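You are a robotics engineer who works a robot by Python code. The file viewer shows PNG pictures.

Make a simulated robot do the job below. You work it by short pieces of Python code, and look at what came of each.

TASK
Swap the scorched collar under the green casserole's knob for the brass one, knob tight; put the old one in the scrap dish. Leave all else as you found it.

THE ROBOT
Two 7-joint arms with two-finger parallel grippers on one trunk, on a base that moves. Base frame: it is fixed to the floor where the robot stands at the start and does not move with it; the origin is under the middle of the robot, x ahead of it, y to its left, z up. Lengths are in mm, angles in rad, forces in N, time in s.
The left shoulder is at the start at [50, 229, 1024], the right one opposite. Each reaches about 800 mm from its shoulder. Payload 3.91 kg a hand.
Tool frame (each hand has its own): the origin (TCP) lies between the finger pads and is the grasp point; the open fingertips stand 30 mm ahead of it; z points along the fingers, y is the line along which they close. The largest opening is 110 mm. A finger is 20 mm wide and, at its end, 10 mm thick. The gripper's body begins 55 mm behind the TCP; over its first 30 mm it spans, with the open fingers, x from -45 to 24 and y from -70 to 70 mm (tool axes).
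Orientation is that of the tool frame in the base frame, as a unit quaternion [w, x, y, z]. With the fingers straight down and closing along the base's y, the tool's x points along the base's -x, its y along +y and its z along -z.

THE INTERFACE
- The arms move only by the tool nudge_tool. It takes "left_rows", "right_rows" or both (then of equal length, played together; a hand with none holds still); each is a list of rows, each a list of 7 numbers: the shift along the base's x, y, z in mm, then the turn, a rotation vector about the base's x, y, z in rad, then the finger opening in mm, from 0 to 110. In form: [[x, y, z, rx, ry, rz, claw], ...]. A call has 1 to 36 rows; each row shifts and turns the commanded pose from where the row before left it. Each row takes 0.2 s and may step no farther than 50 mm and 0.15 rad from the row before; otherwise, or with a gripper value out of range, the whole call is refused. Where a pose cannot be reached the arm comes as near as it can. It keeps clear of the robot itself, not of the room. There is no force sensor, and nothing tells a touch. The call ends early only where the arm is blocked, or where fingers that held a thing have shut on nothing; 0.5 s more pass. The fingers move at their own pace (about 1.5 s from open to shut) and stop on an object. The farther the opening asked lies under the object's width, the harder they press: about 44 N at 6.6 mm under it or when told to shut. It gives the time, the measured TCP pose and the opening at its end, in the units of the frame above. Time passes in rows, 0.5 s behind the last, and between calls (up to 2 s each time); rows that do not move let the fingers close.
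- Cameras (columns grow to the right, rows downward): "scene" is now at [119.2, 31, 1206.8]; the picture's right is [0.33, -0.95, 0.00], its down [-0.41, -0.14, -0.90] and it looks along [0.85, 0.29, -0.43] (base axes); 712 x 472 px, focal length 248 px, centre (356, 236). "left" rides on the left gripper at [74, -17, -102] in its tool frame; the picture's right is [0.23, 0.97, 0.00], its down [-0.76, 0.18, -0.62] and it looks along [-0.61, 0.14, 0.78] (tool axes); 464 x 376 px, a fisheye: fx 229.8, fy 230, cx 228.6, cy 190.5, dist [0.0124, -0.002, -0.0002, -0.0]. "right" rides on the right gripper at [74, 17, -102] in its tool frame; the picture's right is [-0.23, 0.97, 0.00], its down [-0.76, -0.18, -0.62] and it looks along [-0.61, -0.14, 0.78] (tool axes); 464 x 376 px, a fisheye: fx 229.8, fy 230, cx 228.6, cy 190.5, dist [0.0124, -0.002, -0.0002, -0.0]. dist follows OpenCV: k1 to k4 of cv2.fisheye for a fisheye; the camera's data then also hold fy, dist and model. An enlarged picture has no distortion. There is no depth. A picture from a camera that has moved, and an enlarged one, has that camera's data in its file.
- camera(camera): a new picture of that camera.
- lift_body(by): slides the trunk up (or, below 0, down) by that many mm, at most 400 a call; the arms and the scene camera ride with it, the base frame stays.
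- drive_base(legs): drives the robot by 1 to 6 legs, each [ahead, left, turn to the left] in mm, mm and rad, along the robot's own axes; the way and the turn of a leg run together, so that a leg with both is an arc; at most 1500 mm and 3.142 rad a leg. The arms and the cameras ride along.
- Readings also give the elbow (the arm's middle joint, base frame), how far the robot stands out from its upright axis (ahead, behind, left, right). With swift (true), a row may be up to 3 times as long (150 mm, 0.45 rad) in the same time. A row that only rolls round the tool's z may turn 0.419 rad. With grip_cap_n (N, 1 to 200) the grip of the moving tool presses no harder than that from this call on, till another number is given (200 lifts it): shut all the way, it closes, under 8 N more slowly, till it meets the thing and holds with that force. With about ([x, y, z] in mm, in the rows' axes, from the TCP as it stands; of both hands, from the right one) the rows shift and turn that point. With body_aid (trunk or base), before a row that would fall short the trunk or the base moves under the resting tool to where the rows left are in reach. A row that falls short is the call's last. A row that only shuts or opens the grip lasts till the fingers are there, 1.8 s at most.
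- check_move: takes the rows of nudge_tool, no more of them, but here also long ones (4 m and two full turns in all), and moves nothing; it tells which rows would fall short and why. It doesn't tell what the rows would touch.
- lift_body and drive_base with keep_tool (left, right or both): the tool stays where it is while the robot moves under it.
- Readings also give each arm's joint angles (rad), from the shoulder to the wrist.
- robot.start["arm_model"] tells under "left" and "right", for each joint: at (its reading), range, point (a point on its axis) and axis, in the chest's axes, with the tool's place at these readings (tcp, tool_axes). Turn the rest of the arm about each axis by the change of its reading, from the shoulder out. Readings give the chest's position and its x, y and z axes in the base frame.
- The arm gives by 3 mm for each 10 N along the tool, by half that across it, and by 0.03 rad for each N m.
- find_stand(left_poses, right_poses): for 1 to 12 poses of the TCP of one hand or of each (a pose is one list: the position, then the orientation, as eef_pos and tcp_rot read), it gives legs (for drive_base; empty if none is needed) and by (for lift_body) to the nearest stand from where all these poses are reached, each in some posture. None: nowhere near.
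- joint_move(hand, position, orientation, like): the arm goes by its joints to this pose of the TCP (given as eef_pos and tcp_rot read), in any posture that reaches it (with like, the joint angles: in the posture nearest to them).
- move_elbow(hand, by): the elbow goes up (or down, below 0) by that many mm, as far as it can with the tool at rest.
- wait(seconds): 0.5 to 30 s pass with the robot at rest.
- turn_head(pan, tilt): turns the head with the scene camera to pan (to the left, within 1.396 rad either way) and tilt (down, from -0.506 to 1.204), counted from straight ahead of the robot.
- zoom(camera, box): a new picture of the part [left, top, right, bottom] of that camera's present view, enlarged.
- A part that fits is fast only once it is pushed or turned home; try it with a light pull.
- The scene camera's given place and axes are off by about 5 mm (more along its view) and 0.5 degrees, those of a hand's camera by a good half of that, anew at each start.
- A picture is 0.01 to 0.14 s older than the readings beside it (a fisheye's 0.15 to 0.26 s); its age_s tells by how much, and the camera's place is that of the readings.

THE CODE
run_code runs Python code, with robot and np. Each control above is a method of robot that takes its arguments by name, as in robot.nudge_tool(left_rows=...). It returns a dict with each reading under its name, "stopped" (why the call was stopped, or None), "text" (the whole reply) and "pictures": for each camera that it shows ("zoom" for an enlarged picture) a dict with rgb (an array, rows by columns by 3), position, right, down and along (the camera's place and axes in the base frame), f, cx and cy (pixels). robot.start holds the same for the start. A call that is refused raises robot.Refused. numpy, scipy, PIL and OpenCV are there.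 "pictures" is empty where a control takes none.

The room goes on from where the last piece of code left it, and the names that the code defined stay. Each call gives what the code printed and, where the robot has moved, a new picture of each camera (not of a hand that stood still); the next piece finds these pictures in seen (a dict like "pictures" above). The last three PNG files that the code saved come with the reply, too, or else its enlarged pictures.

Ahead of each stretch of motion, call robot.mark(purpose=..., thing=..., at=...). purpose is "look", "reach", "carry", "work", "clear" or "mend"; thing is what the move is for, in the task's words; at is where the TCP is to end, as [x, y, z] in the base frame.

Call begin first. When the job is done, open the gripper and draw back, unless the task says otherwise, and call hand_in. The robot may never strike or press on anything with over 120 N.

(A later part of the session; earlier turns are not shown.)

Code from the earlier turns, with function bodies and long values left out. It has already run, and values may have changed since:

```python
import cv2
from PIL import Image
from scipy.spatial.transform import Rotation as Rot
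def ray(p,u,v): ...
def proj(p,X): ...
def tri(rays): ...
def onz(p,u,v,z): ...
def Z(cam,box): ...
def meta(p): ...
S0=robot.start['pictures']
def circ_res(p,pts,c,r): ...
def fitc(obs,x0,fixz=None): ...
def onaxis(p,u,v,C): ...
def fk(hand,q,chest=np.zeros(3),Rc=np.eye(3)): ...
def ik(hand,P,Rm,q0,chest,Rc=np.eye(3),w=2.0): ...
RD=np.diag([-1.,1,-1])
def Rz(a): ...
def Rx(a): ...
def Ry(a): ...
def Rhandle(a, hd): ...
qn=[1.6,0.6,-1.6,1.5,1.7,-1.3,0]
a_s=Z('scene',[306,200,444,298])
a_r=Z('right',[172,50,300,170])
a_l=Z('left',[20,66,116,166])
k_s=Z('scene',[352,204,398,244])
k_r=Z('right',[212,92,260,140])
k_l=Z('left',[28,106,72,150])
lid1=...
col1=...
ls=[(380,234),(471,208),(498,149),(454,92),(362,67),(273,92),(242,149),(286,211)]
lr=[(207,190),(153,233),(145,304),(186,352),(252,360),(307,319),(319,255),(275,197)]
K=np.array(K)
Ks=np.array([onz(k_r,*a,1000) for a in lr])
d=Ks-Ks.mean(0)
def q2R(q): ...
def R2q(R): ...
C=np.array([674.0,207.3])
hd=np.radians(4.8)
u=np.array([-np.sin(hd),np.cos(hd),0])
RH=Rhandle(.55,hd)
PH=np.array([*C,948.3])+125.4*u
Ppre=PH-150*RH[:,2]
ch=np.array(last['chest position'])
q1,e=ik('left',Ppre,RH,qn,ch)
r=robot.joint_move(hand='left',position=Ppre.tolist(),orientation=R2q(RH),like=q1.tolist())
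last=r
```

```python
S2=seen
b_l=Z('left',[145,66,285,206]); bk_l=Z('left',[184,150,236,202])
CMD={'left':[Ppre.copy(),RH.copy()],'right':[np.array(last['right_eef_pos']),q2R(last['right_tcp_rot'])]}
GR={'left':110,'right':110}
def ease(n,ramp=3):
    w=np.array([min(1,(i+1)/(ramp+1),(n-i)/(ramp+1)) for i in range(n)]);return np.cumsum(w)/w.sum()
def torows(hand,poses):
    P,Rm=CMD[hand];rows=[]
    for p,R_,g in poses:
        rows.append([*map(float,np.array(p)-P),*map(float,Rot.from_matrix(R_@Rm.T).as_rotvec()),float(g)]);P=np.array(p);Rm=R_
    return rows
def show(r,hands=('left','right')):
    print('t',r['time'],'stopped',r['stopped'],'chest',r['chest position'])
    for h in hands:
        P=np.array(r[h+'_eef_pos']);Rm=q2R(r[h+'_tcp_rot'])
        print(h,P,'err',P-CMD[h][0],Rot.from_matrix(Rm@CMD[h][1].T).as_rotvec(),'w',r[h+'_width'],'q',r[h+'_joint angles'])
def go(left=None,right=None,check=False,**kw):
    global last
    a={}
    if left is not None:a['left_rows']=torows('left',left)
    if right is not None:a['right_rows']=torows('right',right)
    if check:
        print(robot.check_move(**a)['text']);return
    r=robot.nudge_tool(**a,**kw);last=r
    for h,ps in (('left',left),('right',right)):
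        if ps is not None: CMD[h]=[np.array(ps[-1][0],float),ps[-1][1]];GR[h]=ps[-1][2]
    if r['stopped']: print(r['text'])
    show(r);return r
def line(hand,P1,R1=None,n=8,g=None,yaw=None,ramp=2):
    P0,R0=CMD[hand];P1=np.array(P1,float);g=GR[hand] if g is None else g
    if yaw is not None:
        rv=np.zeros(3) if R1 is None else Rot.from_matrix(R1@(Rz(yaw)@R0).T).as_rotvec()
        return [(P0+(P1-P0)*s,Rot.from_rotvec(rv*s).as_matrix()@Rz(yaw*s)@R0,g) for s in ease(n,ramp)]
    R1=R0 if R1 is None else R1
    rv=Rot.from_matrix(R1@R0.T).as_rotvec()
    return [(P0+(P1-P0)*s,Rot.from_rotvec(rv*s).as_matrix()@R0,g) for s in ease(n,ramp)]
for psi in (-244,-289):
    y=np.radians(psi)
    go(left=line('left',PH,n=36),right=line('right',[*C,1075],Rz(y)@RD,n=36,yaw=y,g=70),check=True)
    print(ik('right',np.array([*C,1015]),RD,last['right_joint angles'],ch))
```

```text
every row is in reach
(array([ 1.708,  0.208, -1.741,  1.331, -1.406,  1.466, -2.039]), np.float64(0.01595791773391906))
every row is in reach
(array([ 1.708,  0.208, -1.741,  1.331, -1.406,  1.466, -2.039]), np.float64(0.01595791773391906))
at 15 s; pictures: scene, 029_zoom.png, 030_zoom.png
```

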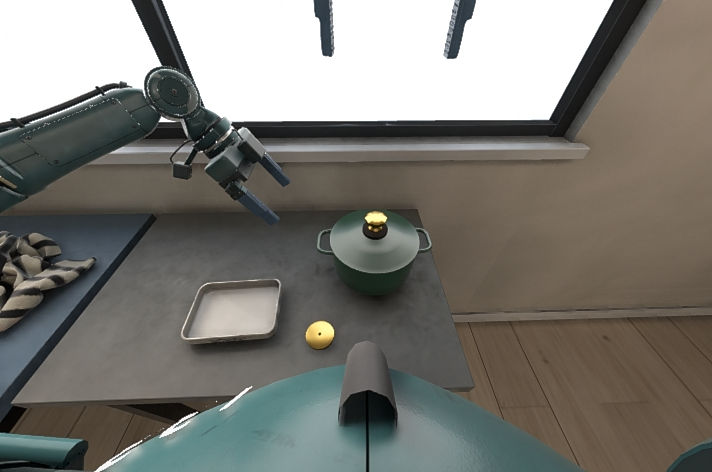

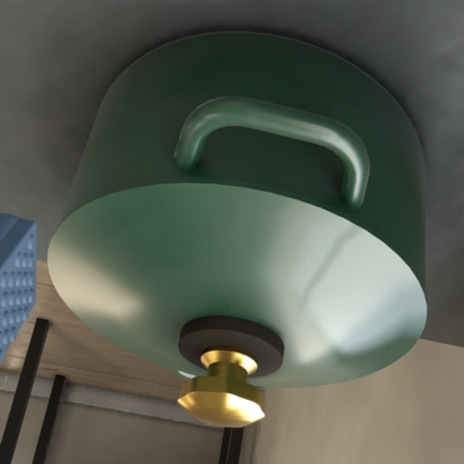

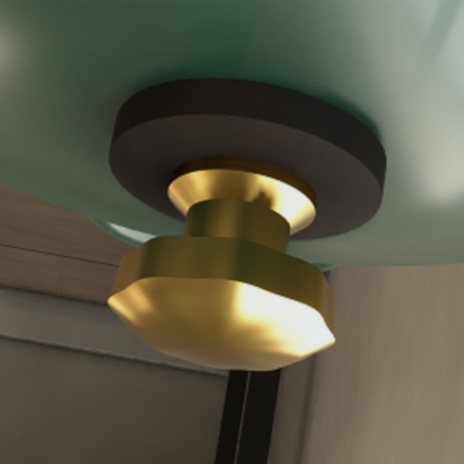

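```python
tt=np.array([np.cos(hd),np.sin(hd),0])
def loc(X): d=X-np.array([*C,0]);return np.array([d@tt,d@u,d[2]])
for a,b,c in [((88,236),(399,158),(219,111)),((96,155),(409,238),(343,138))]:
    X,e=tri([ray(a_s,*a),ray(a_r,*b),ray(b_l,*c)]);print(loc(X),e)
for uv in [(174,158),(182,128),(200,106),(363,203),(370,168),(358,138),(285,123)]: print(uv,loc(onz(b_l,*uv,932)))
colb=(bk_l,[(109,160),(140,124),(210,113),(290,130),(360,166),(384,195),(350,234),(130,195)])
print(fitc([colb,col1[1]],[674,207,970,28]));print(fitc([colb,col1[0]],[674,207,970,28]))
for z in (960,962,964): print(fitc([(bk_l,[(120,105),(160,83),(220,78),(290,92),(350,119),(383,148)])],[674,207,z,28],fixz=z))
print(tri([ray(k_s,242,149),ray(k_r,319,255),ray(bk_l,243,281)]))
print(tri([ray(k_s,380,234),ray(k_r,207,190),ray(bk_l,108,298)]))
print(tri([ray(k_s,362,67),ray(k_r,252,360),ray(bk_l,335,342)]))
print(onaxis(bk_l,243,281,np.array([672.6,230])),onaxis(bk_l,245,239,np.array([672.6,230])))
```

```text
[-26.73  124.526 932.557] [0.54, 1.49, 1.93]
[ 23.797 124.574 933.013] [0.81, 0.25, 1.05]
(174, 158) [-40.705  91.51  932.   ]
(182, 128) [-38.356 109.486 932.   ]
(200, 106) [-32.309 122.828 932.   ]
(363, 203) [ 41.935  91.184 932.   ]
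(370, 168) [ 38.009 112.498 932.   ]
(358, 138) [ 28.563 126.345 932.   ]
(285, 123) [  0.099 124.806 932.   ]
(array([673.662, 207.066, 972.868,  28.392]), array([-1.63, -0.83, -0.03, -0.57, -0.36,  1.25,  1.07, -0.45,  1.17,
        0.85,  0.33,  0.11, -1.12, -0.31, -0.81,  0.53,  0.  ]))
(array([673.03 , 207.561, 972.182,  28.302]), array([-1.7 , -1.89, -1.01, -1.38, -0.71,  1.77,  2.11,  0.11,  0.  ,
        1.58,  1.81,  1.38,  0.74,  0.04, -0.71, -1.32, -1.39,  0.  ]))
(array([675.957, 196.006, 960.   ,  29.437]), array([-0.18,  0.25,  0.31, -0.22, -0.4 ,  0.23,  0.  ]))
(array([675.4  , 200.028, 962.   ,  29.079]), array([-0.18,  0.25,  0.31, -0.22, -0.39,  0.22,  0.  ]))
(array([674.844, 204.05 , 964.   ,  28.722]), array([-0.17,  0.25,  0.31, -0.22, -0.39,  0.22,  0.  ]))
(array([ 672.983,  229.898, 1002.068]), [1.64, 0.26, 1.87])
(array([ 650.929,  205.694, 1002.293]), [1.01, 0.55, 1.51])
(array([ 696.637,  208.281, 1002.028]), [1.52, 0.4, 1.64])
(array([ 674.181,  230.235, 1003.645]), np.float64(1.5978620335928952)) (array([673.312, 230.104, 995.222]), np.float64(0.7193705331438149))
at 15 s; pictures: none, as the robot has not moved
```

```python
psi=np.radians(-244)
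C=np.array([673.8,207.2])
PH=np.array([*C,947.5])+124.0*u
robot.mark(purpose='reach',thing="green casserole's knob and handle",at=[*C,1015])
r=go(left=line('left',PH,n=32),right=line('right',[*C,1062],Rz(psi)@RD,n=32,yaw=psi,g=66))
```

```text
t 21.4 stopped None chest [166.1, 223.9, 1194.1]
left [662.8 329.4 947.2] err [-0.624 -1.365 -0.3  ] [0.001 0.002 0.001] w 110.0 q [1.297, 0.731, -1.45, 1.623, 1.709, -1.079, -0.7]
right [ 672.9  206.2 1060.1] err [-0.9 -1.  -1.9] [-0.002  0.001 -0.   ] w 65.6 q [2.119, 0.068, -2.241, 1.319, -0.834, 1.206, 2.037]
at 21 s; pictures: scene, right, left
```

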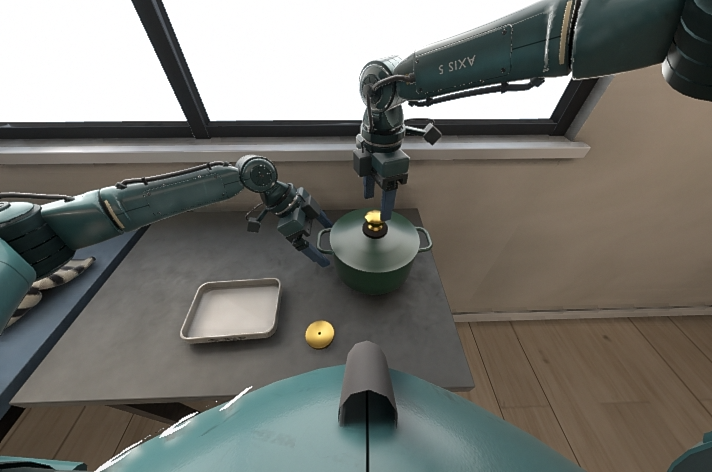

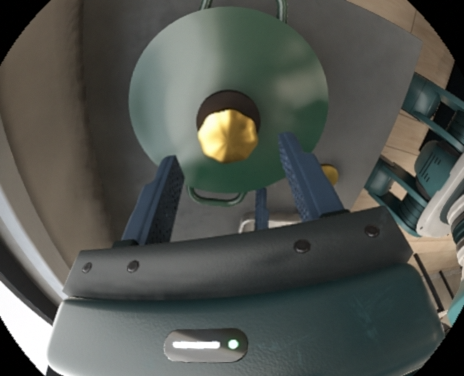

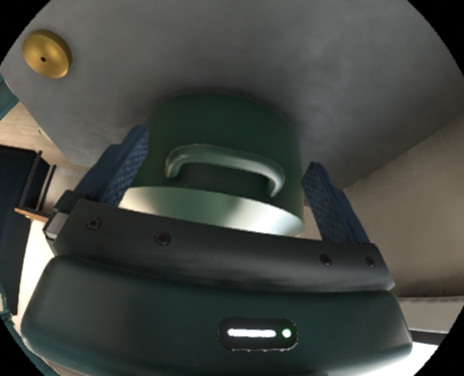

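```python
S3=seen
def pose(h,r=None):
    r=r or last;return np.array(r[h+'_eef_pos']),q2R(r[h+'_tcp_rot'])
def ring(c,r,n=90,Rm=np.eye(3)):
    th=np.linspace(0,2*np.pi,n,endpoint=False);return np.array(c)+np.stack([r*np.cos(th),r*np.sin(th),0*th],1)@Rm.T
def tips(h,r=None):
    r=r or last;P,Rm=pose(h,r);w=r[h+'_width']/2
    return np.array([P+Rm@np.array([x,s*w,30]) for s in(-1,1) for x in np.linspace(-10,10,5)])
def over(p,sets,name,sc=2):
    im=cv2.resize(np.ascontiguousarray(p['rgb']),None,fx=sc,fy=sc,interpolation=cv2.INTER_CUBIC)
    cols=[(255,0,0),(0,255,255),(255,0,255),(0,255,0),(255,255,0)]
    for i,X in enumerate(sets):
        for q in proj(p,X): cv2.circle(im,(int(round(q[0]*sc)),int(round(q[1]*sc))),1,cols[i%5],-1)
    Image.fromarray(im).save(name)
c_r=Z('right',[155,60,305,210]);c_l=Z('left',[125,70,335,280]);c_s=Z('scene',[290,170,430,280])
over(c_r,[ring([*C,1002],23),ring([*C,972],28.2),tips('right')],'a.png')
over(c_l,[tips('left')],'b.png');over(c_s,[tips('left'),tips('right'),ring([*C,1002],23)],'c.png')
print(loc(onz(c_l,100,205,932)))
```

```text
[-42.494 106.387 932.   ]
at 21 s; pictures: a.png, b.png, c.png
```

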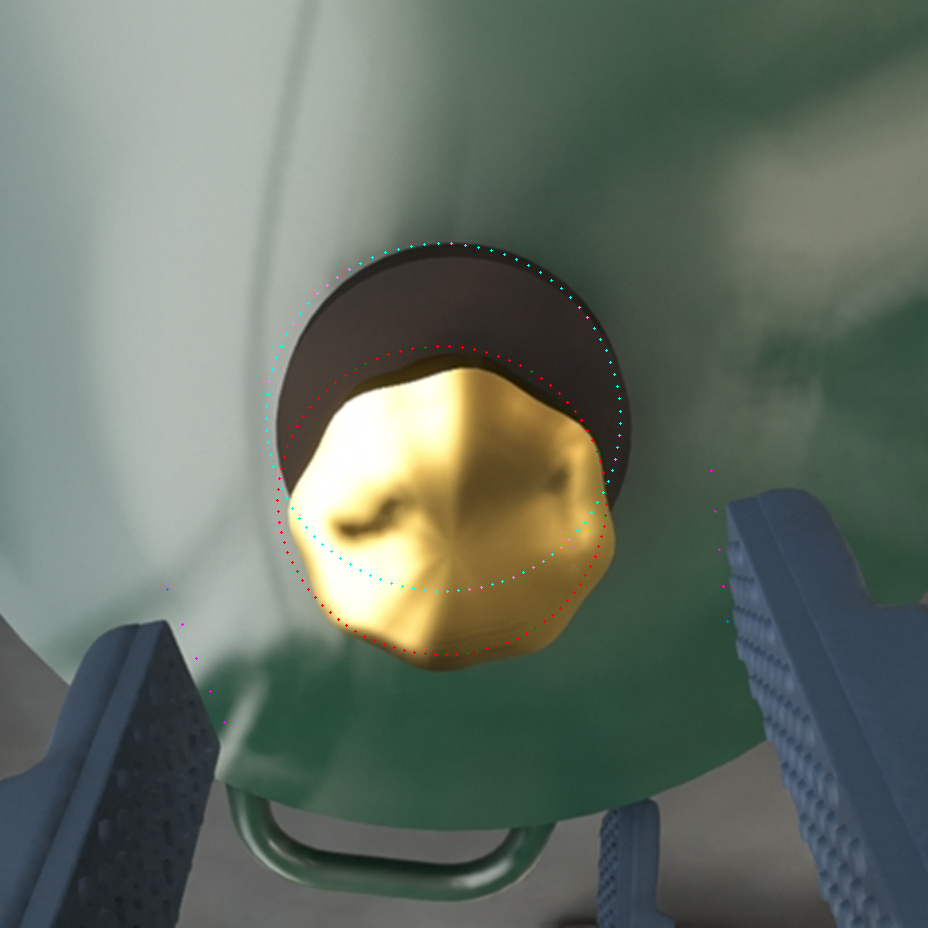

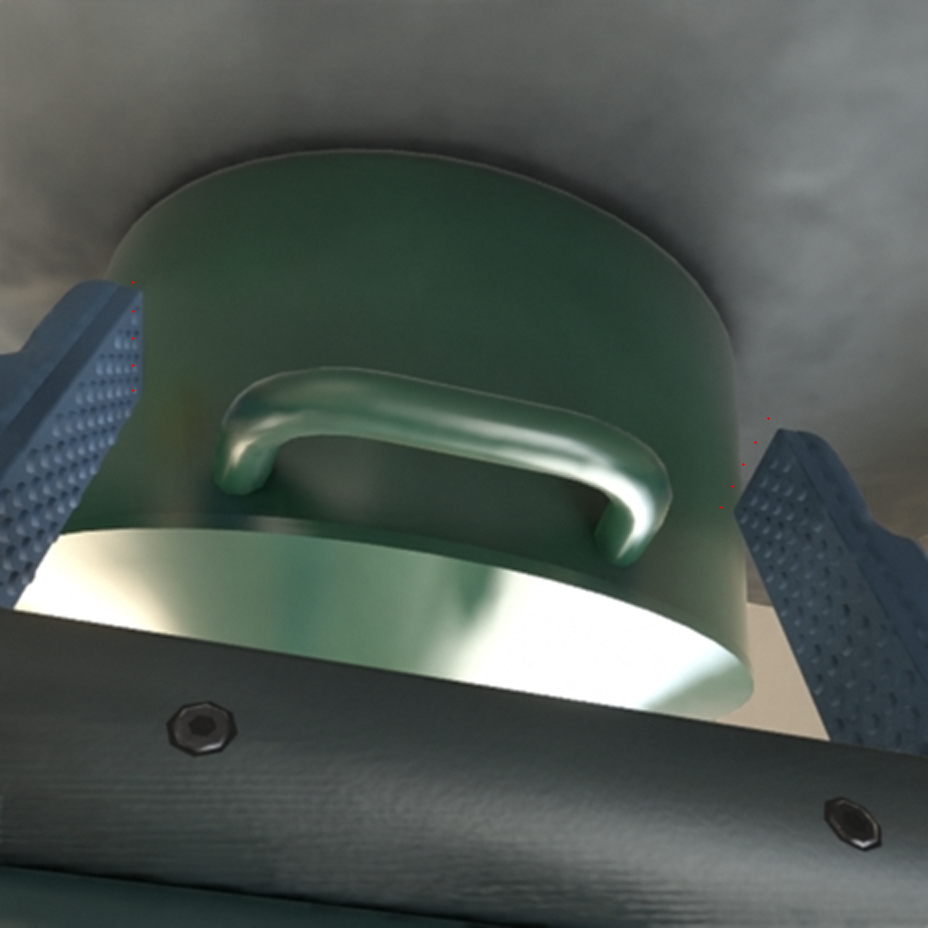

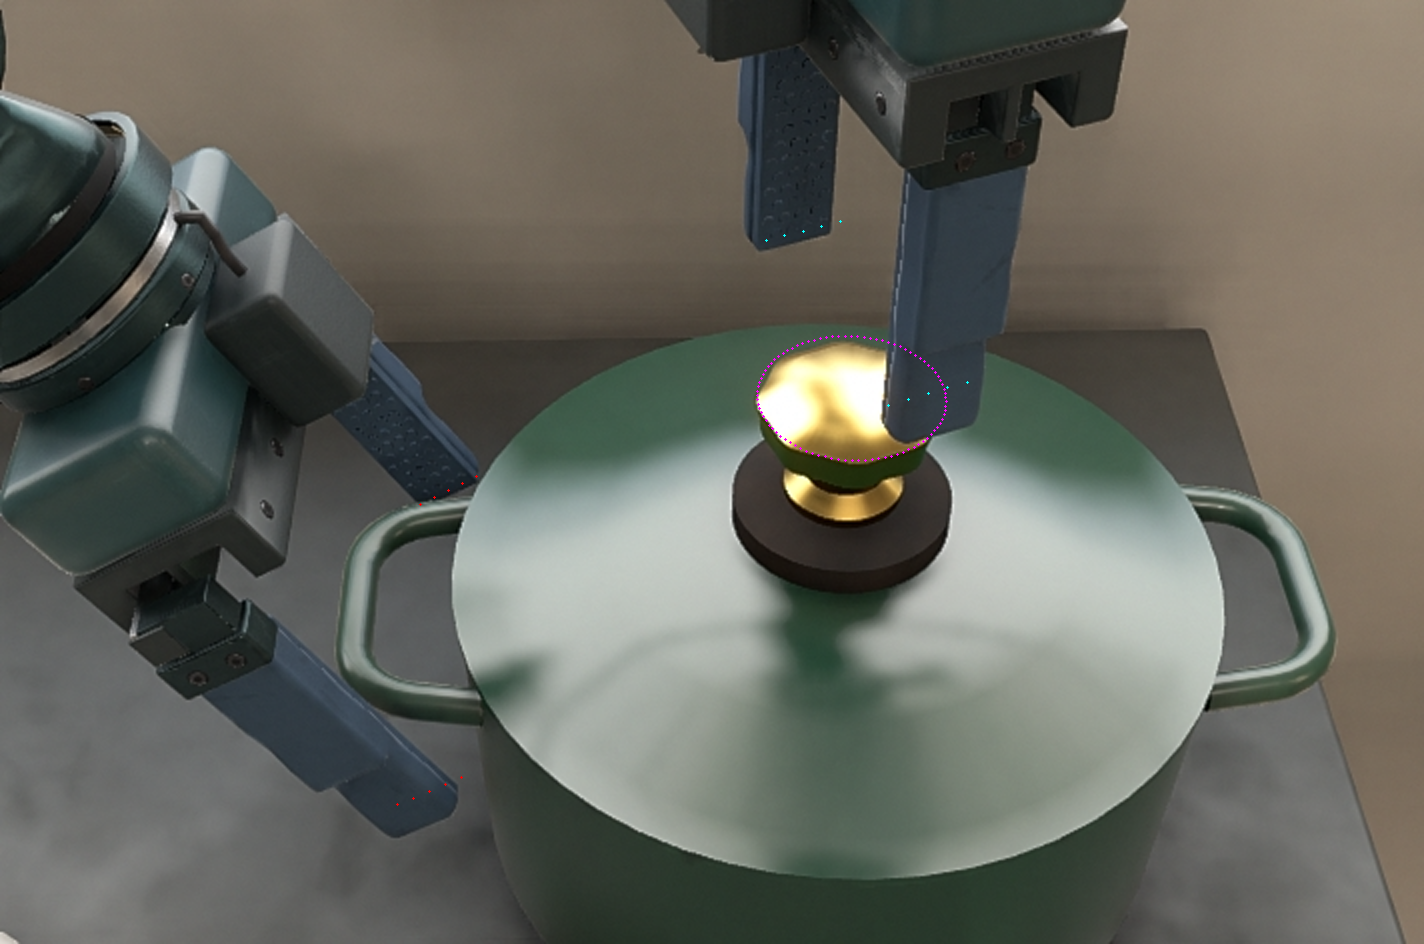

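```python
robot.mark(purpose='reach',thing="green casserole's knob and handle",at=[*C,1015])
r=go(left=line('left',PH,n=6,g=66),right=line('right',[C[0]+.8,C[1]+.3,1016],n=6,g=66))
d_r=Z('right',[140,80,330,270]);d_l=Z('left',[125,70,335,280]);d_s=Z('scene',[290,170,430,280])
over(d_r,[ring([*C,1002],23),ring([*C,972],28.2),tips('right')],'a.png')
over(d_l,[tips('left')],'b.png',1);over(d_s,[tips('left'),tips('right'),ring([*C,1002],23)],'c.png')
```

```text
t 22.9 stopped None chest [165.7, 223.8, 1194.2]
left [663.  328.1 947.6] err [-0.424 -2.665  0.1  ] [ 0.002  0.005 -0.003] w 76.8 q [1.295, 0.731, -1.452, 1.625, 1.71, -1.08, -0.702]
right [ 671.5  205.7 1015.6] err [-3.1 -1.8 -0.4] [-0.002  0.001  0.003] w 65.6 q [2.019, 0.08, -2.229, 1.34, -0.937, 1.148, 2.084]
at 23 s; pictures: scene, right, left, a.png, b.png, c.png
```

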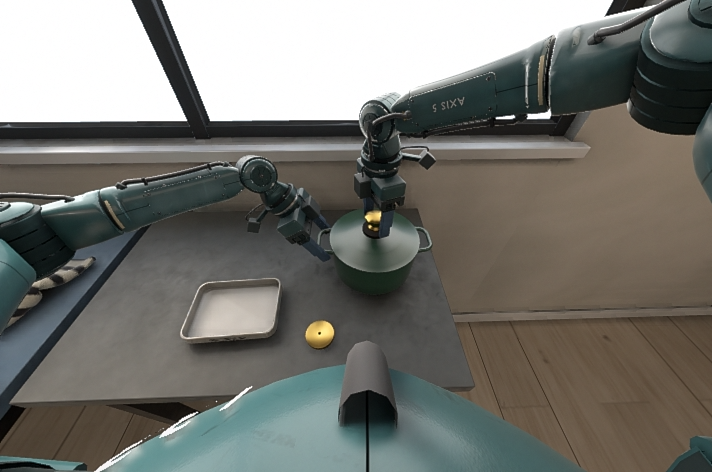

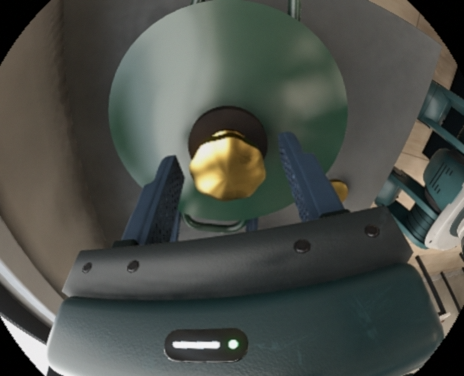

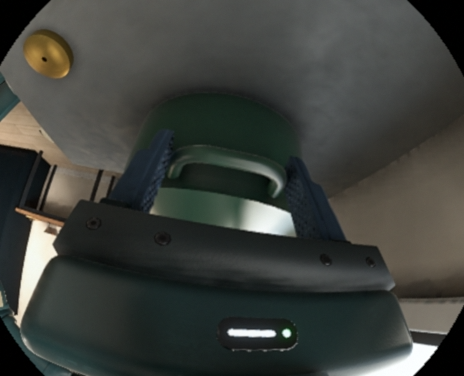

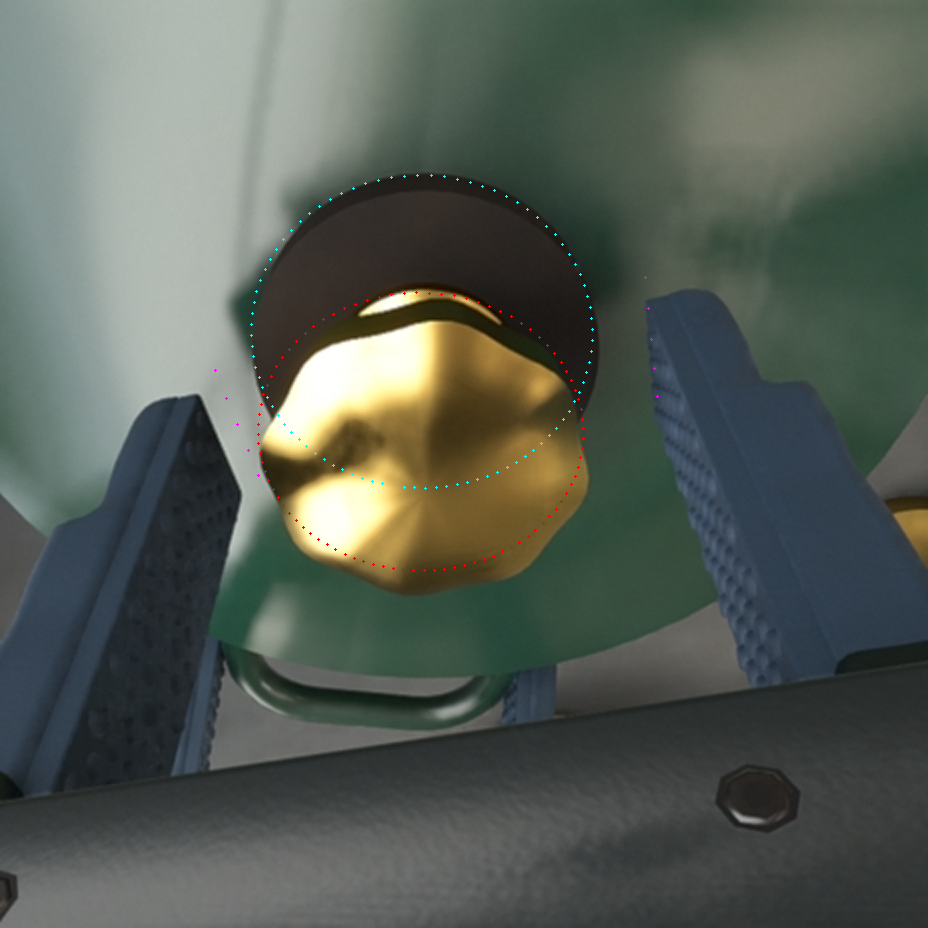

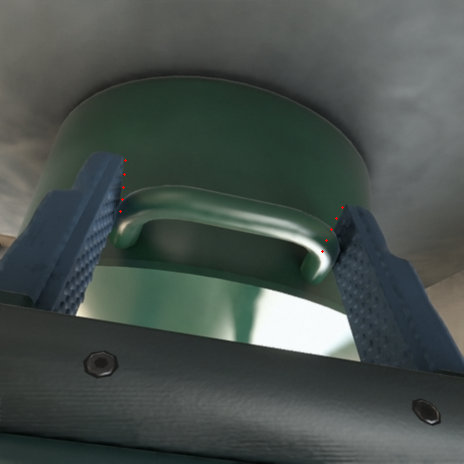

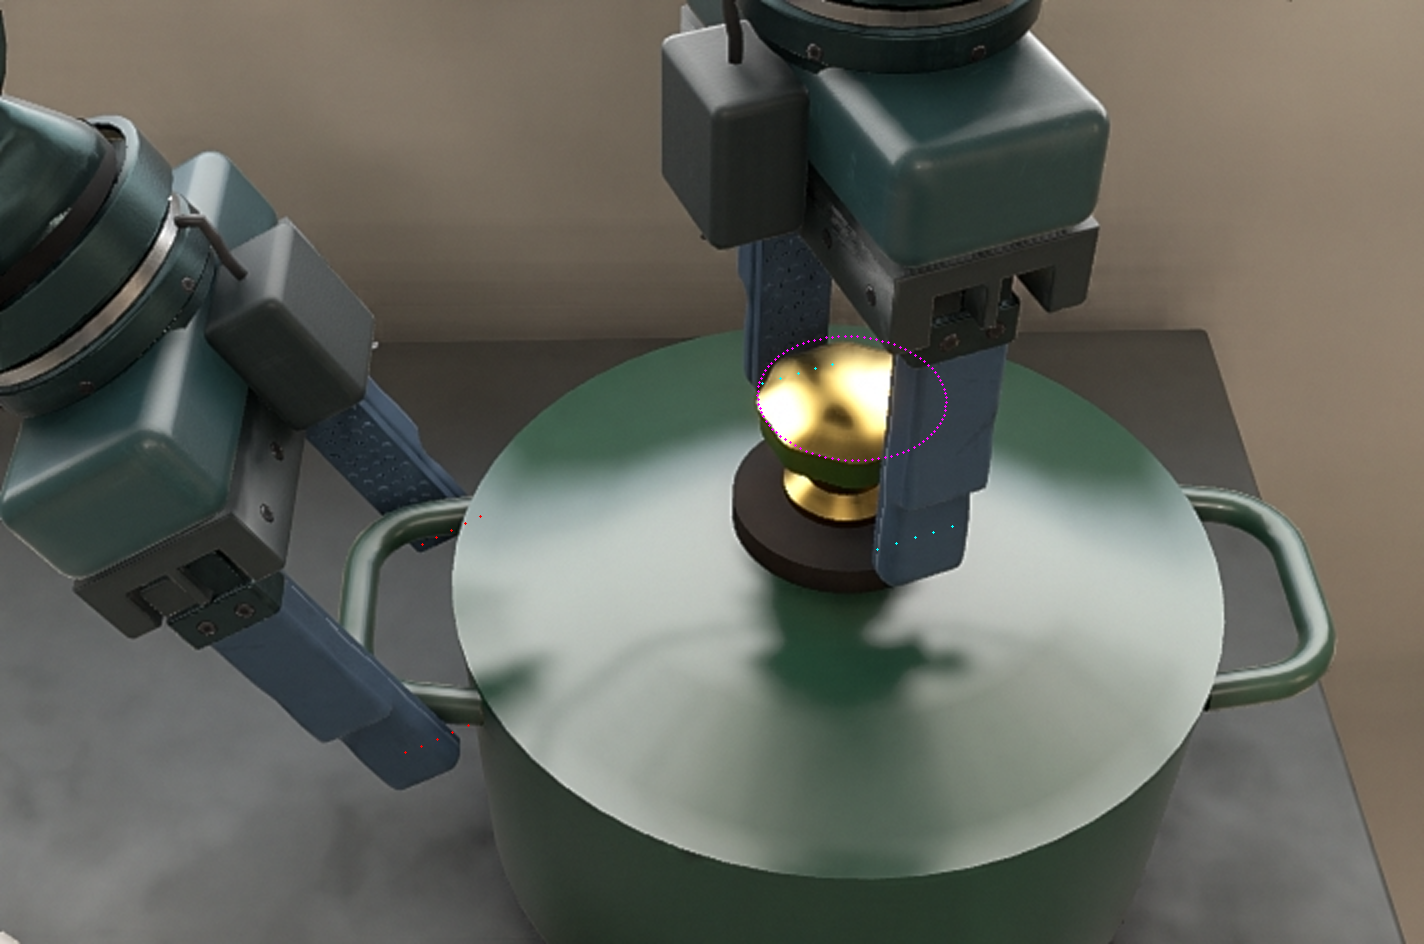

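```python
r=robot.camera(camera='right');print(r['text']);print(r.keys())
for p in (r['pictures']['right'],seen['right'],d_r,c_r,S3['right']): print(p['position'],p['along'],p['age_s'])
P,Rm=pose('right');print(Rm.T@(d_r['position']-P))
P,Rm=pose('right',robot.start);print(Rm.T@(S0['right']['position']-P),Rm.T@np.array([S0['right'][k] for k in('right','down','along')]).T)
P,Rm=pose('left',robot.start);print(Rm.T@(S0['left']['position']-P),Rm.T@np.array([S0['left'][k] for k in('right','down','along')]).T)
print(last['text'])
```

```text
taken
dict_keys(['stopped', 'text', 'taken', 'pictures'])
[ 689.5  134.3 1119.4] [-0.14   0.606 -0.783] 0.248
[ 689.5  134.3 1119.4] [-0.14   0.606 -0.783] 0.248
[ 689.5  134.3 1119.4] [-0.14   0.606 -0.783] 0.248
[ 688.8  135.2 1162.7] [-0.14   0.606 -0.783] 0.257
[ 688.8  135.2 1162.7] [-0.14   0.606 -0.783] 0.257
[  72.135   15.482 -103.698]
[  73.395   17.7   -102.347] [[-0.227 -0.764 -0.604]
 [ 0.974 -0.177 -0.141]
 [ 0.001 -0.621  0.784]]
[  72.035  -15.556 -101.656] [[ 0.227 -0.761 -0.608]
 [ 0.974  0.178  0.141]
 [ 0.001 -0.624  0.781]]
time: 22.9
left_eef_pos: [663.0, 328.1, 947.6]
left_tcp_rot: [0.197, 0.652, 0.708, -0.185]
left_width: 76.8
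left_joint angles: [1.295, 0.731, -1.452, 1.625, 1.71, -1.08, -0.702]
left_elbow: [451.7, 645.7, 1130.8]
right_eef_pos: [671.5, 205.7, 1015.6]
right_tcp_rot: [0.001, 0.849, -0.529, 0.0]
right_width: 65.6
right_joint angles: [2.019, 0.08, -2.229, 1.34, -0.937, 1.148, 2.084]
right_elbow: [501.3, -14.0, 1317.7]
left joints allow a turn about the tool's z of: [2.269, -3.665]
right joints allow a turn about the tool's z of: [1.047, -5.236]
trunk travel left (down, up): [-414.0, 89.0]
robot x, y, heading: [166.7, 225.8, 0.002]
stands out: [567.0, 295.0, 487.0, 308.0]
chest position: [165.7, 223.8, 1194.2]
chest axes: [[1.0, 0.0021, 0.0003], [-0.0021, 1.0, 0.0], [-0.0003, 0.0, 1.0]]
head pan, tilt: [0.051, 0.798]
at 23 s; pictures: none, as the robot has not moved
```

```python
robot.mark(purpose='work',thing="green casserole's knob (unscrew)",at=[674.6,207.5,1017])
P,Rm=CMD['right']
r=go(right=[(P,Rm,30)])
e0_r=Z('right',[140,80,330,270]);e0_s=Z('scene',[345,195,405,250])
r=go(right=line('right',P+[0,0,0.3],n=13,yaw=np.radians(90)));psi+=np.radians(90)
e1_r=Z('right',[140,80,330,270]);e1_s=Z('scene',[345,195,405,250])
def side(ps,name): Image.fromarray(np.hstack([p['rgb'] for p in ps])).save(name)
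side([e0_r,e1_r],'a.png');side([e0_s,e1_s],'b.png')
```

```text
t 23.7 stopped None chest [166.0, 223.9, 1194.2]
left [663.  328.1 947.6] err [-0.424 -2.665  0.1  ] [ 0.002  0.005 -0.003] w 76.8 q [1.295, 0.731, -1.452, 1.625, 1.71, -1.08, -0.702]
right [ 672.   205.9 1015.1] err [-2.6 -1.6 -0.9] [-0.002  0.001  0.003] w 42.5 q [2.019, 0.08, -2.231, 1.34, -0.939, 1.147, 2.084]
t 26.7 stopped None chest [165.8, 223.9, 1194.2]
left [663.1 328.1 947.6] err [-0.324 -2.665  0.1  ] [ 0.002  0.005 -0.003] w 76.8 q [1.295, 0.731, -1.452, 1.625, 1.71, -1.08, -0.702]
right [ 672.3  207.2 1016.4] err [-2.3 -0.3  0.1] [ 0.002 -0.001  0.002] w 42.6 q [1.888, 0.162, -2.016, 1.342, -1.162, 1.279, 0.597]
at 27 s; pictures: scene, right, a.png, b.png
```

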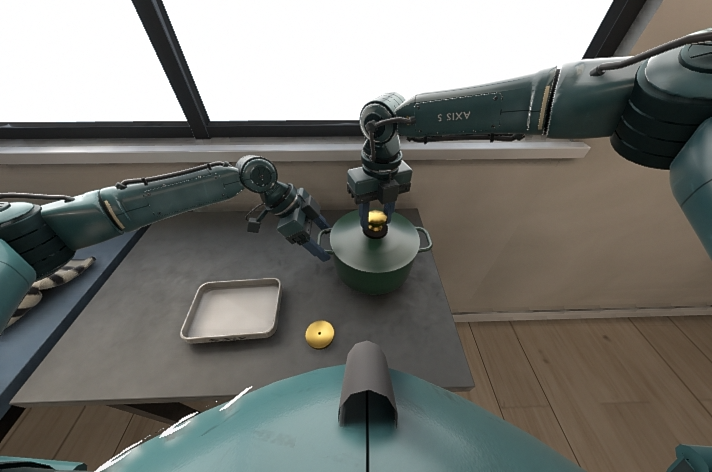

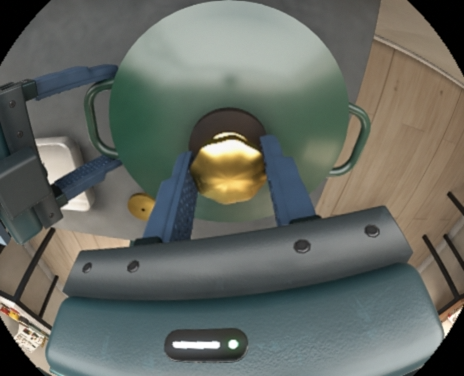

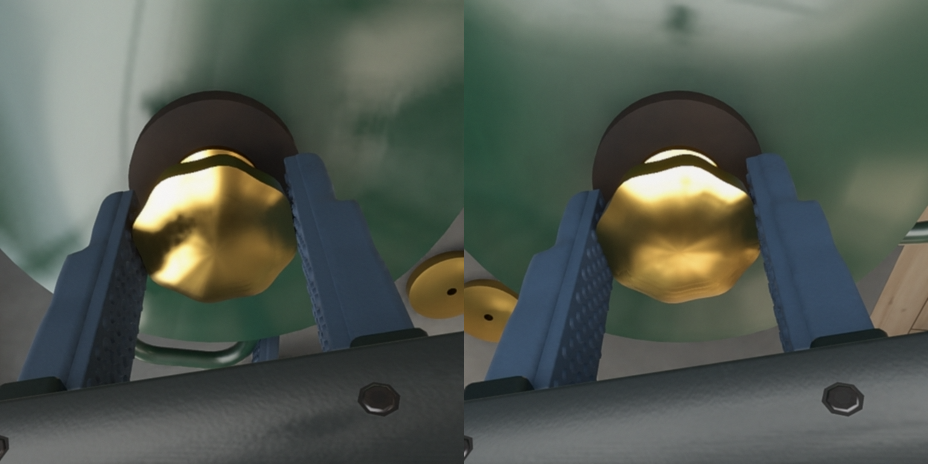

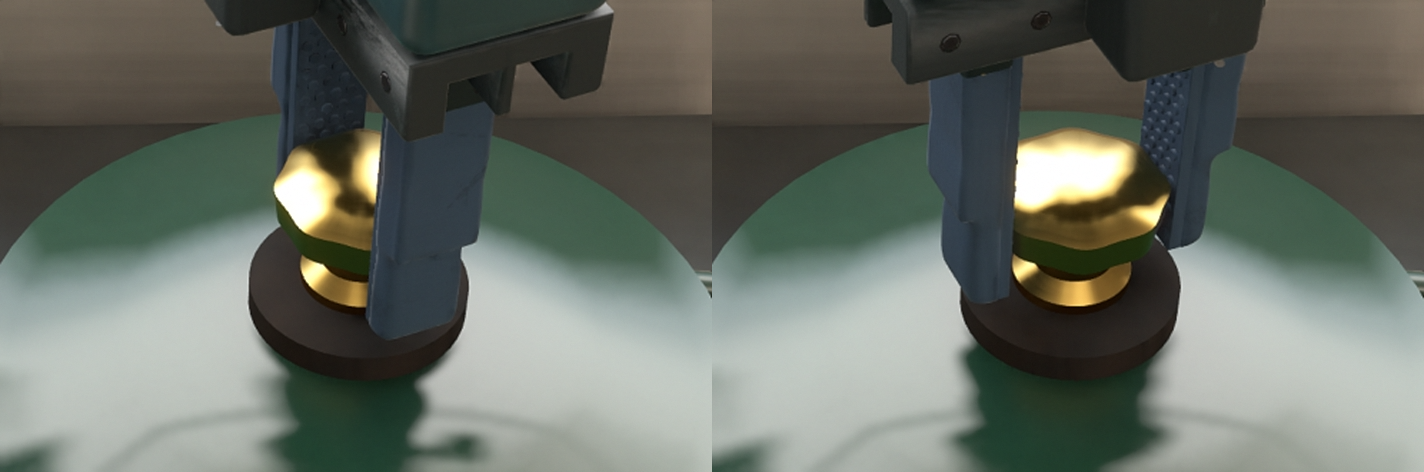

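```python
P,Rm=CMD['right']
r=go(right=line('right',P+[0,0,1.2],n=26,yaw=np.radians(200)));psi+=np.radians(200);turned=290
e2_r=Z('right',[140,80,330,270]);e2_s=Z('scene',[345,195,405,250])
side([e0_r,e2_r],'a.png');side([e1_s,e2_s],'b.png')
print([l for l in r['text'].split('\n') if 'allow' in l])
```

```text
t 32.1 stopped None chest [165.8, 223.9, 1194.2]
left [663.2 328.1 947.6] err [-0.224 -2.665  0.1  ] [ 0.002  0.005 -0.003] w 76.8 q [1.295, 0.731, -1.452, 1.623, 1.71, -1.08, -0.703]
right [ 672.4  207.2 1016.5] err [-2.2 -0.3 -1. ] [-0.003  0.003 -0.004] w 42.6 q [1.724, 0.209, -1.763, 1.335, -1.386, 1.457, -2.84]
["right joints allow a turn about the tool's z of: [6.109, -0.175]"]
at 32 s; pictures: scene, right, a.png, b.png
```

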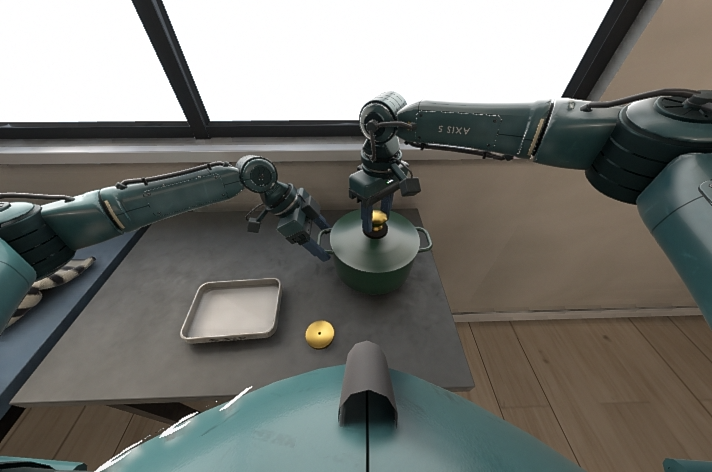

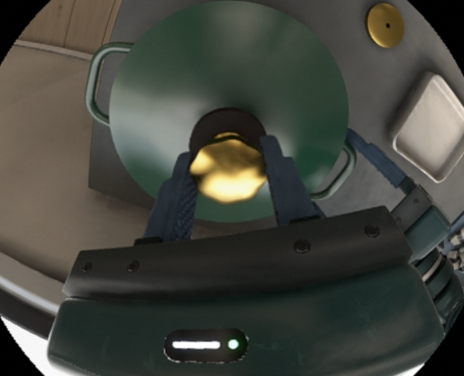

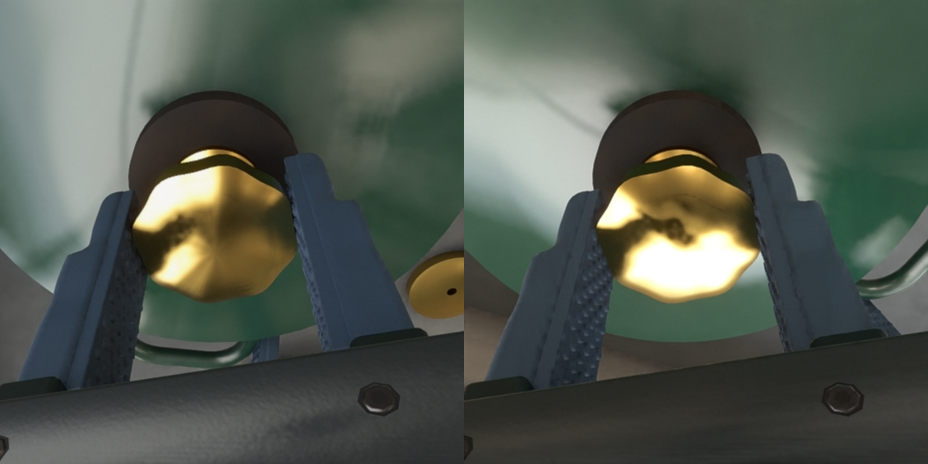

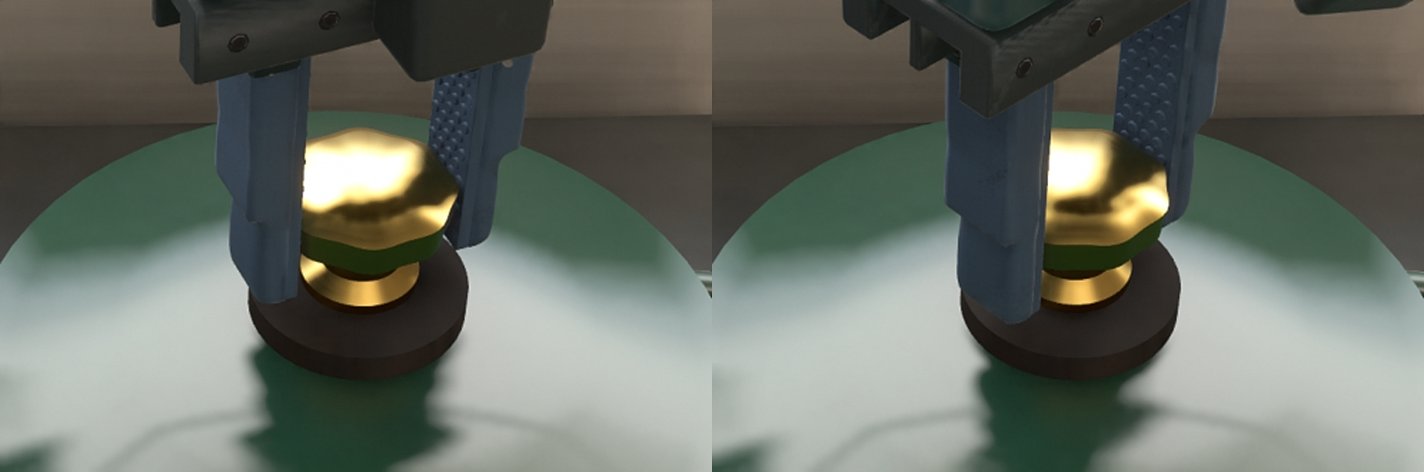

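```python
def crop(p,b,sc): return cv2.resize(np.ascontiguousarray(p['rgb'][b[1]:b[3],b[0]:b[2]]),None,fx=sc,fy=sc,interpolation=cv2.INTER_CUBIC)
def gam(im,g=0.6): return (255*(im/255.)**g).astype(np.uint8)
def edge(p,x0,x1,y0,y1,chn=0,sign=-1):
    pr=p['rgb'][y0:y1,x0:x1,chn].astype(float).mean(1);g=sign*np.diff(pr);i=g.argmax()
    a=max(0,i-2);w=np.clip(g[a:i+3],0,None);return y0+.5+(w@np.arange(a,a+len(w)))/w.sum()
for p in (e0_s,e1_s,e2_s): print(edge(p,352,364,285,320),edge(p,345,365,368,395,1,1))
print('px/mm',proj(e2_s,[[659,207,975],[659,207,976]]))
Image.fromarray(gam(np.hstack([crop(p,(290,240,430,390),3) for p in (e0_s,e1_s,e2_s)]))).save('a.png')
```

```text
306.32574257425745 379.7842105263158
305.64522342064714 379.6627118644068
303.9882024882025 379.635231316726
px/mm [[361.774 302.925]
 [362.003 300.05 ]]
at 32 s; pictures: a.png
```

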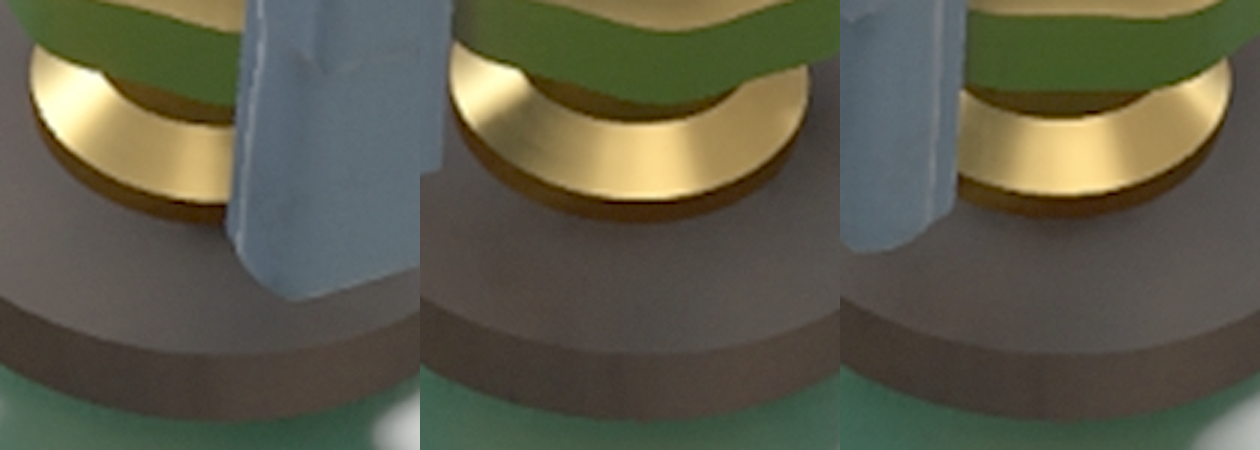

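```python
def rewind(deg,z=None):
    global psi
    P,Rm=CMD['right'];P1=P.copy()
    if z is not None:P1[2]=z
    ps=[(P,Rm,60)]
    if z is not None: ps.append((P1,Rz(np.sign(deg)*.1)@Rm,60))
    a0=np.sign(deg)*.1 if z is not None else 0
    a=np.radians(deg)-a0;n=int(np.ceil(abs(a)/.41))+1
    ps+=[(P1,Rz(a0+a*s)@Rm,60) for s in ease(n,1)]
    ps+=[(P1,ps[-1][1],60),(P1,ps[-1][1],30)]
    r=go(right=ps);psi+=np.radians(deg);return r
def turn(deg,dz,n=None):
    global psi,turned
    P,Rm=CMD['right'];a=np.radians(deg);P1=P+[0,0,dz];a0=np.sign(a)*.08
    n=n or int(np.ceil(abs(a)/.25))+2
    ps=[(P1,Rz(a0)@Rm,30)]+[(P1,Rz(a0+(a-a0)*s)@Rm,30) for s in ease(n,2)]
    r=go(right=ps);psi+=a;turned+=deg;return r
r=rewind(-315,1016.8)
if not r['stopped'] and 41<r['right_width']<46:
    e3_s=Z('scene',[345,195,405,250])
    r=turn(315,2.5)
    e4_r=Z('right',[140,80,330,270]);e4_s=Z('scene',[345,195,405,250])
    side([e0_r,e4_r],'a.png');side([e3_s,e4_s],'b.png')
    for p in (e0_s,e3_s,e4_s): print(edge(p,352,364,280,320),edge(p,345,365,368,395,1,1))
```

```text
t 36.9 stopped None chest [166.0, 223.7, 1194.0]
left [663.3 328.2 947.6] err [-0.124 -2.565  0.1  ] [ 0.002  0.005 -0.003] w 76.8 q [1.297, 0.731, -1.45, 1.623, 1.712, -1.082, -0.703]
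right [ 673.2  206.7 1014.4] err [-1.4 -0.8 -2.4] [-0.     0.003 -0.   ] w 42.8 q [2.049, 0.054, -2.285, 1.333, -0.869, 1.121, 2.485]
t 42.3 stopped None chest [166.4, 223.6, 1194.3]
left [664.4 329.3 948. ] err [ 0.976 -1.465  0.5  ] [ 0.003  0.005 -0.004] w 76.7 q [1.297, 0.731, -1.45, 1.621, 1.712, -1.082, -0.705]
right [ 672.7  207.1 1015.6] err [-1.9 -0.4 -3.7] [0.003 0.003 0.001] w 42.3 q [1.719, 0.215, -1.752, 1.335, -1.389, 1.461, -2.845]
306.32574257425745 379.7842105263158
310.4166666666667 377.51045296167246
298.5301369863014 376.75632911392404
at 42 s; pictures: scene, a.png, b.png
```

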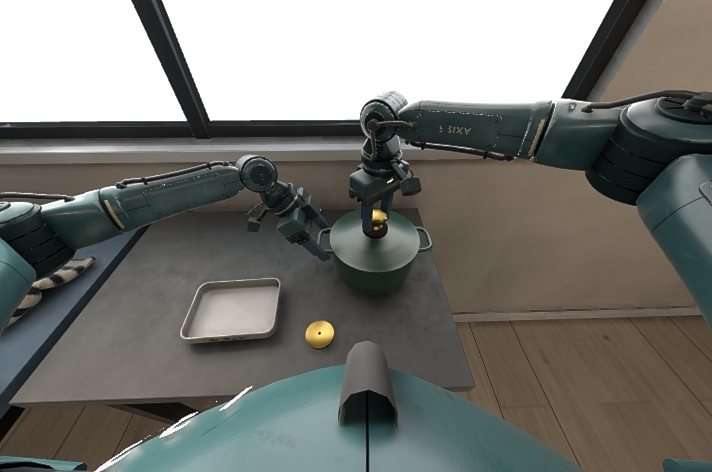

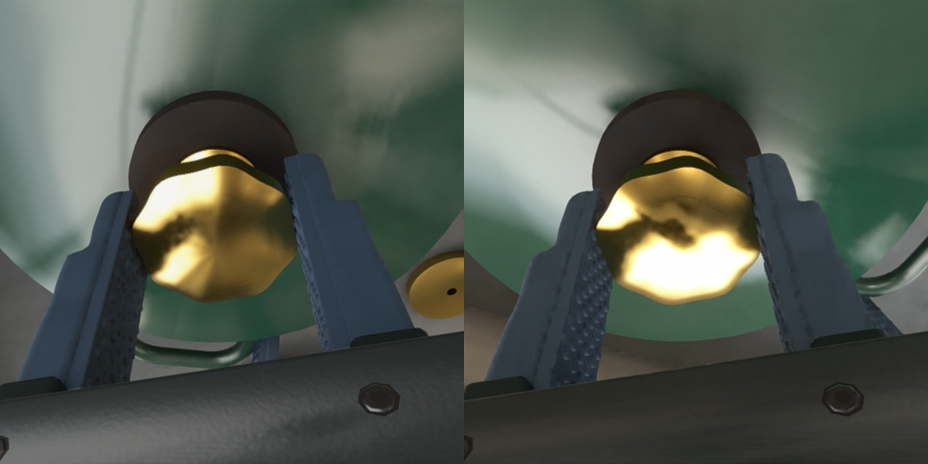

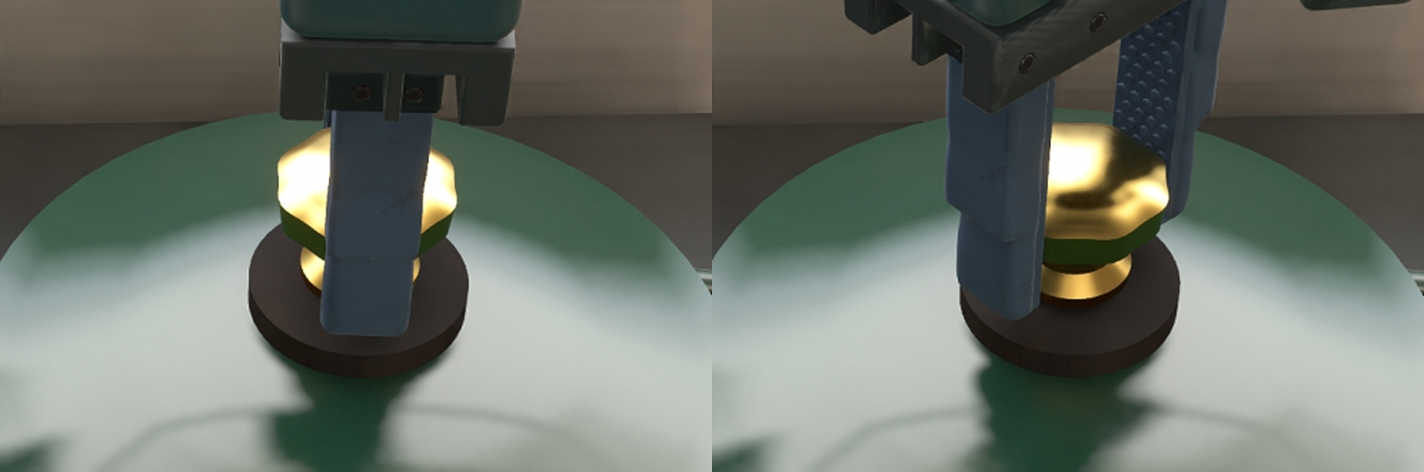

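```python
def gap():
    p=Z('scene',[345,195,405,250]);q=Z('right',[140,80,330,270])
    a,b=edge(p,352,364,270,320),edge(p,345,365,362,395,1,1)
    print('turned',turned,'thread',round(turned/360,2),'gap',round((b-a-73.46)/2.875,2),a,b)
    Image.fromarray(np.hstack([p['rgb'][:464],q['rgb']])).save('a.png');return p,q
r=rewind(-315,1017.7)
if not r['stopped'] and 41<r['right_width']<46:
    r=turn(315,2.8);e5_s,e5_r=gap()
```

```text
t 47.0 stopped None chest [166.2, 223.8, 1193.8]
left [664.4 329.3 948. ] err [ 0.976 -1.465  0.5  ] [ 0.003  0.005 -0.004] w 76.7 q [1.297, 0.731, -1.45, 1.621, 1.714, -1.084, -0.705]
right [ 672.9  207.2 1015.8] err [-1.7 -0.3 -1.9] [-0.006 -0.003 -0.   ] w 42.3 q [2.035, 0.068, -2.251, 1.337, -0.913, 1.14, 2.51]
t 52.4 stopped None chest [166.8, 224.2, 1194.1]
left [664.5 329.4 947.9] err [ 1.076 -1.365  0.4  ] [ 0.002  0.005 -0.003] w 76.7 q [1.297, 0.731, -1.45, 1.623, 1.712, -1.082, -0.703]
right [ 673.2  207.6 1017.5] err [-1.4  0.1 -3. ] [-0.003 -0.003  0.001] w 42.3 q [1.714, 0.218, -1.742, 1.342, -1.405, 1.47, -2.84]
turned 920 thread 2.56 gap 2.75 296.0313942751616 377.3964285714286
at 52 s; pictures: scene, a.png
```

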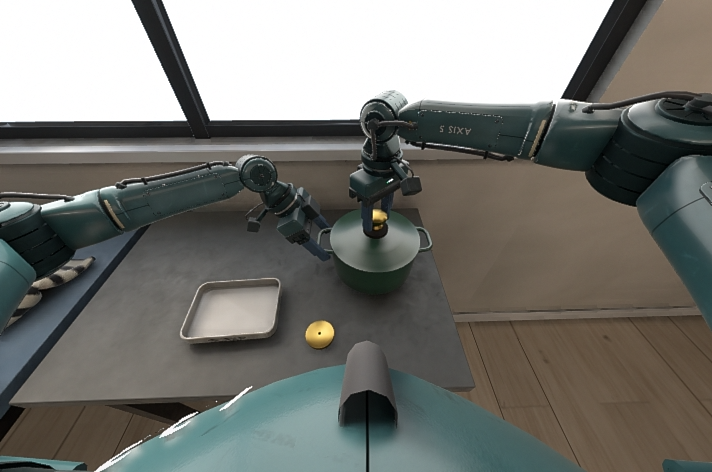

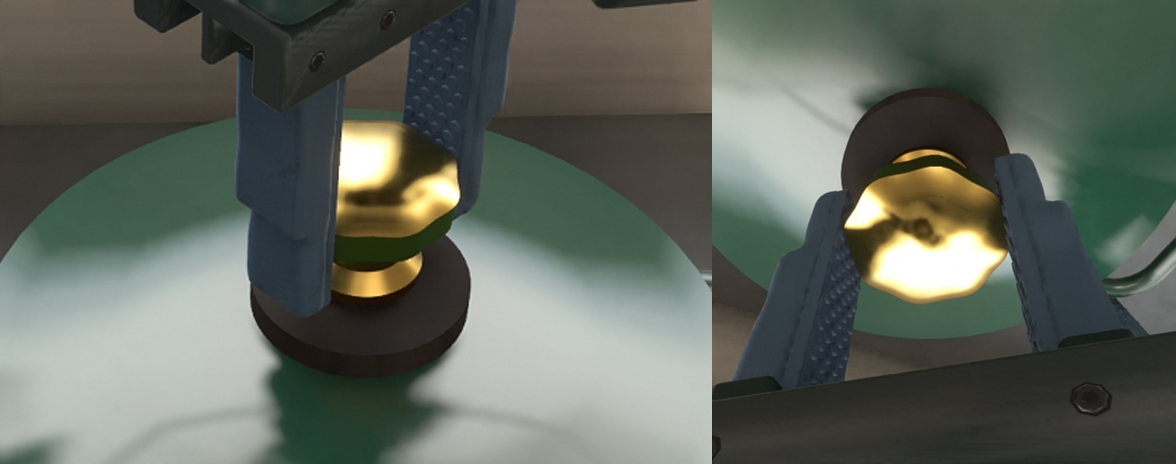

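```python
r=rewind(-315,1018.6)
if not r['stopped'] and 41<r['right_width']<46:
    r=turn(315,3.2);e6_s,e6_r=gap()
```

```text
t 57.3 stopped None chest [166.4, 224.2, 1193.8]
left [664.5 329.5 947.9] err [ 1.076 -1.265  0.4  ] [ 0.002  0.005 -0.003] w 76.3 q [1.297, 0.731, -1.45, 1.623, 1.712, -1.082, -0.703]
right [ 673.7  206.8 1015.9] err [-0.9 -0.7 -2.7] [-0.001 -0.007 -0.006] w 42.3 q [2.033, 0.073, -2.241, 1.342, -0.922, 1.14, 2.524]
t 62.7 stopped None chest [166.7, 224.2, 1194.0]
left [664.7 329.5 947.9] err [ 1.276 -1.265  0.4  ] [ 0.002  0.005 -0.003] w 76.3 q [1.297, 0.731, -1.45, 1.621, 1.712, -1.082, -0.703]
right [ 673.2  207.4 1018.1] err [-1.4 -0.1 -3.7] [-0.002 -0.001  0.001] w 42.3 q [1.716, 0.213, -1.742, 1.337, -1.401, 1.473, -2.84]
turned 1235 thread 3.43 gap 3.5 295.27464788732397 378.80149253731344
at 63 s; pictures: scene, a.png
```

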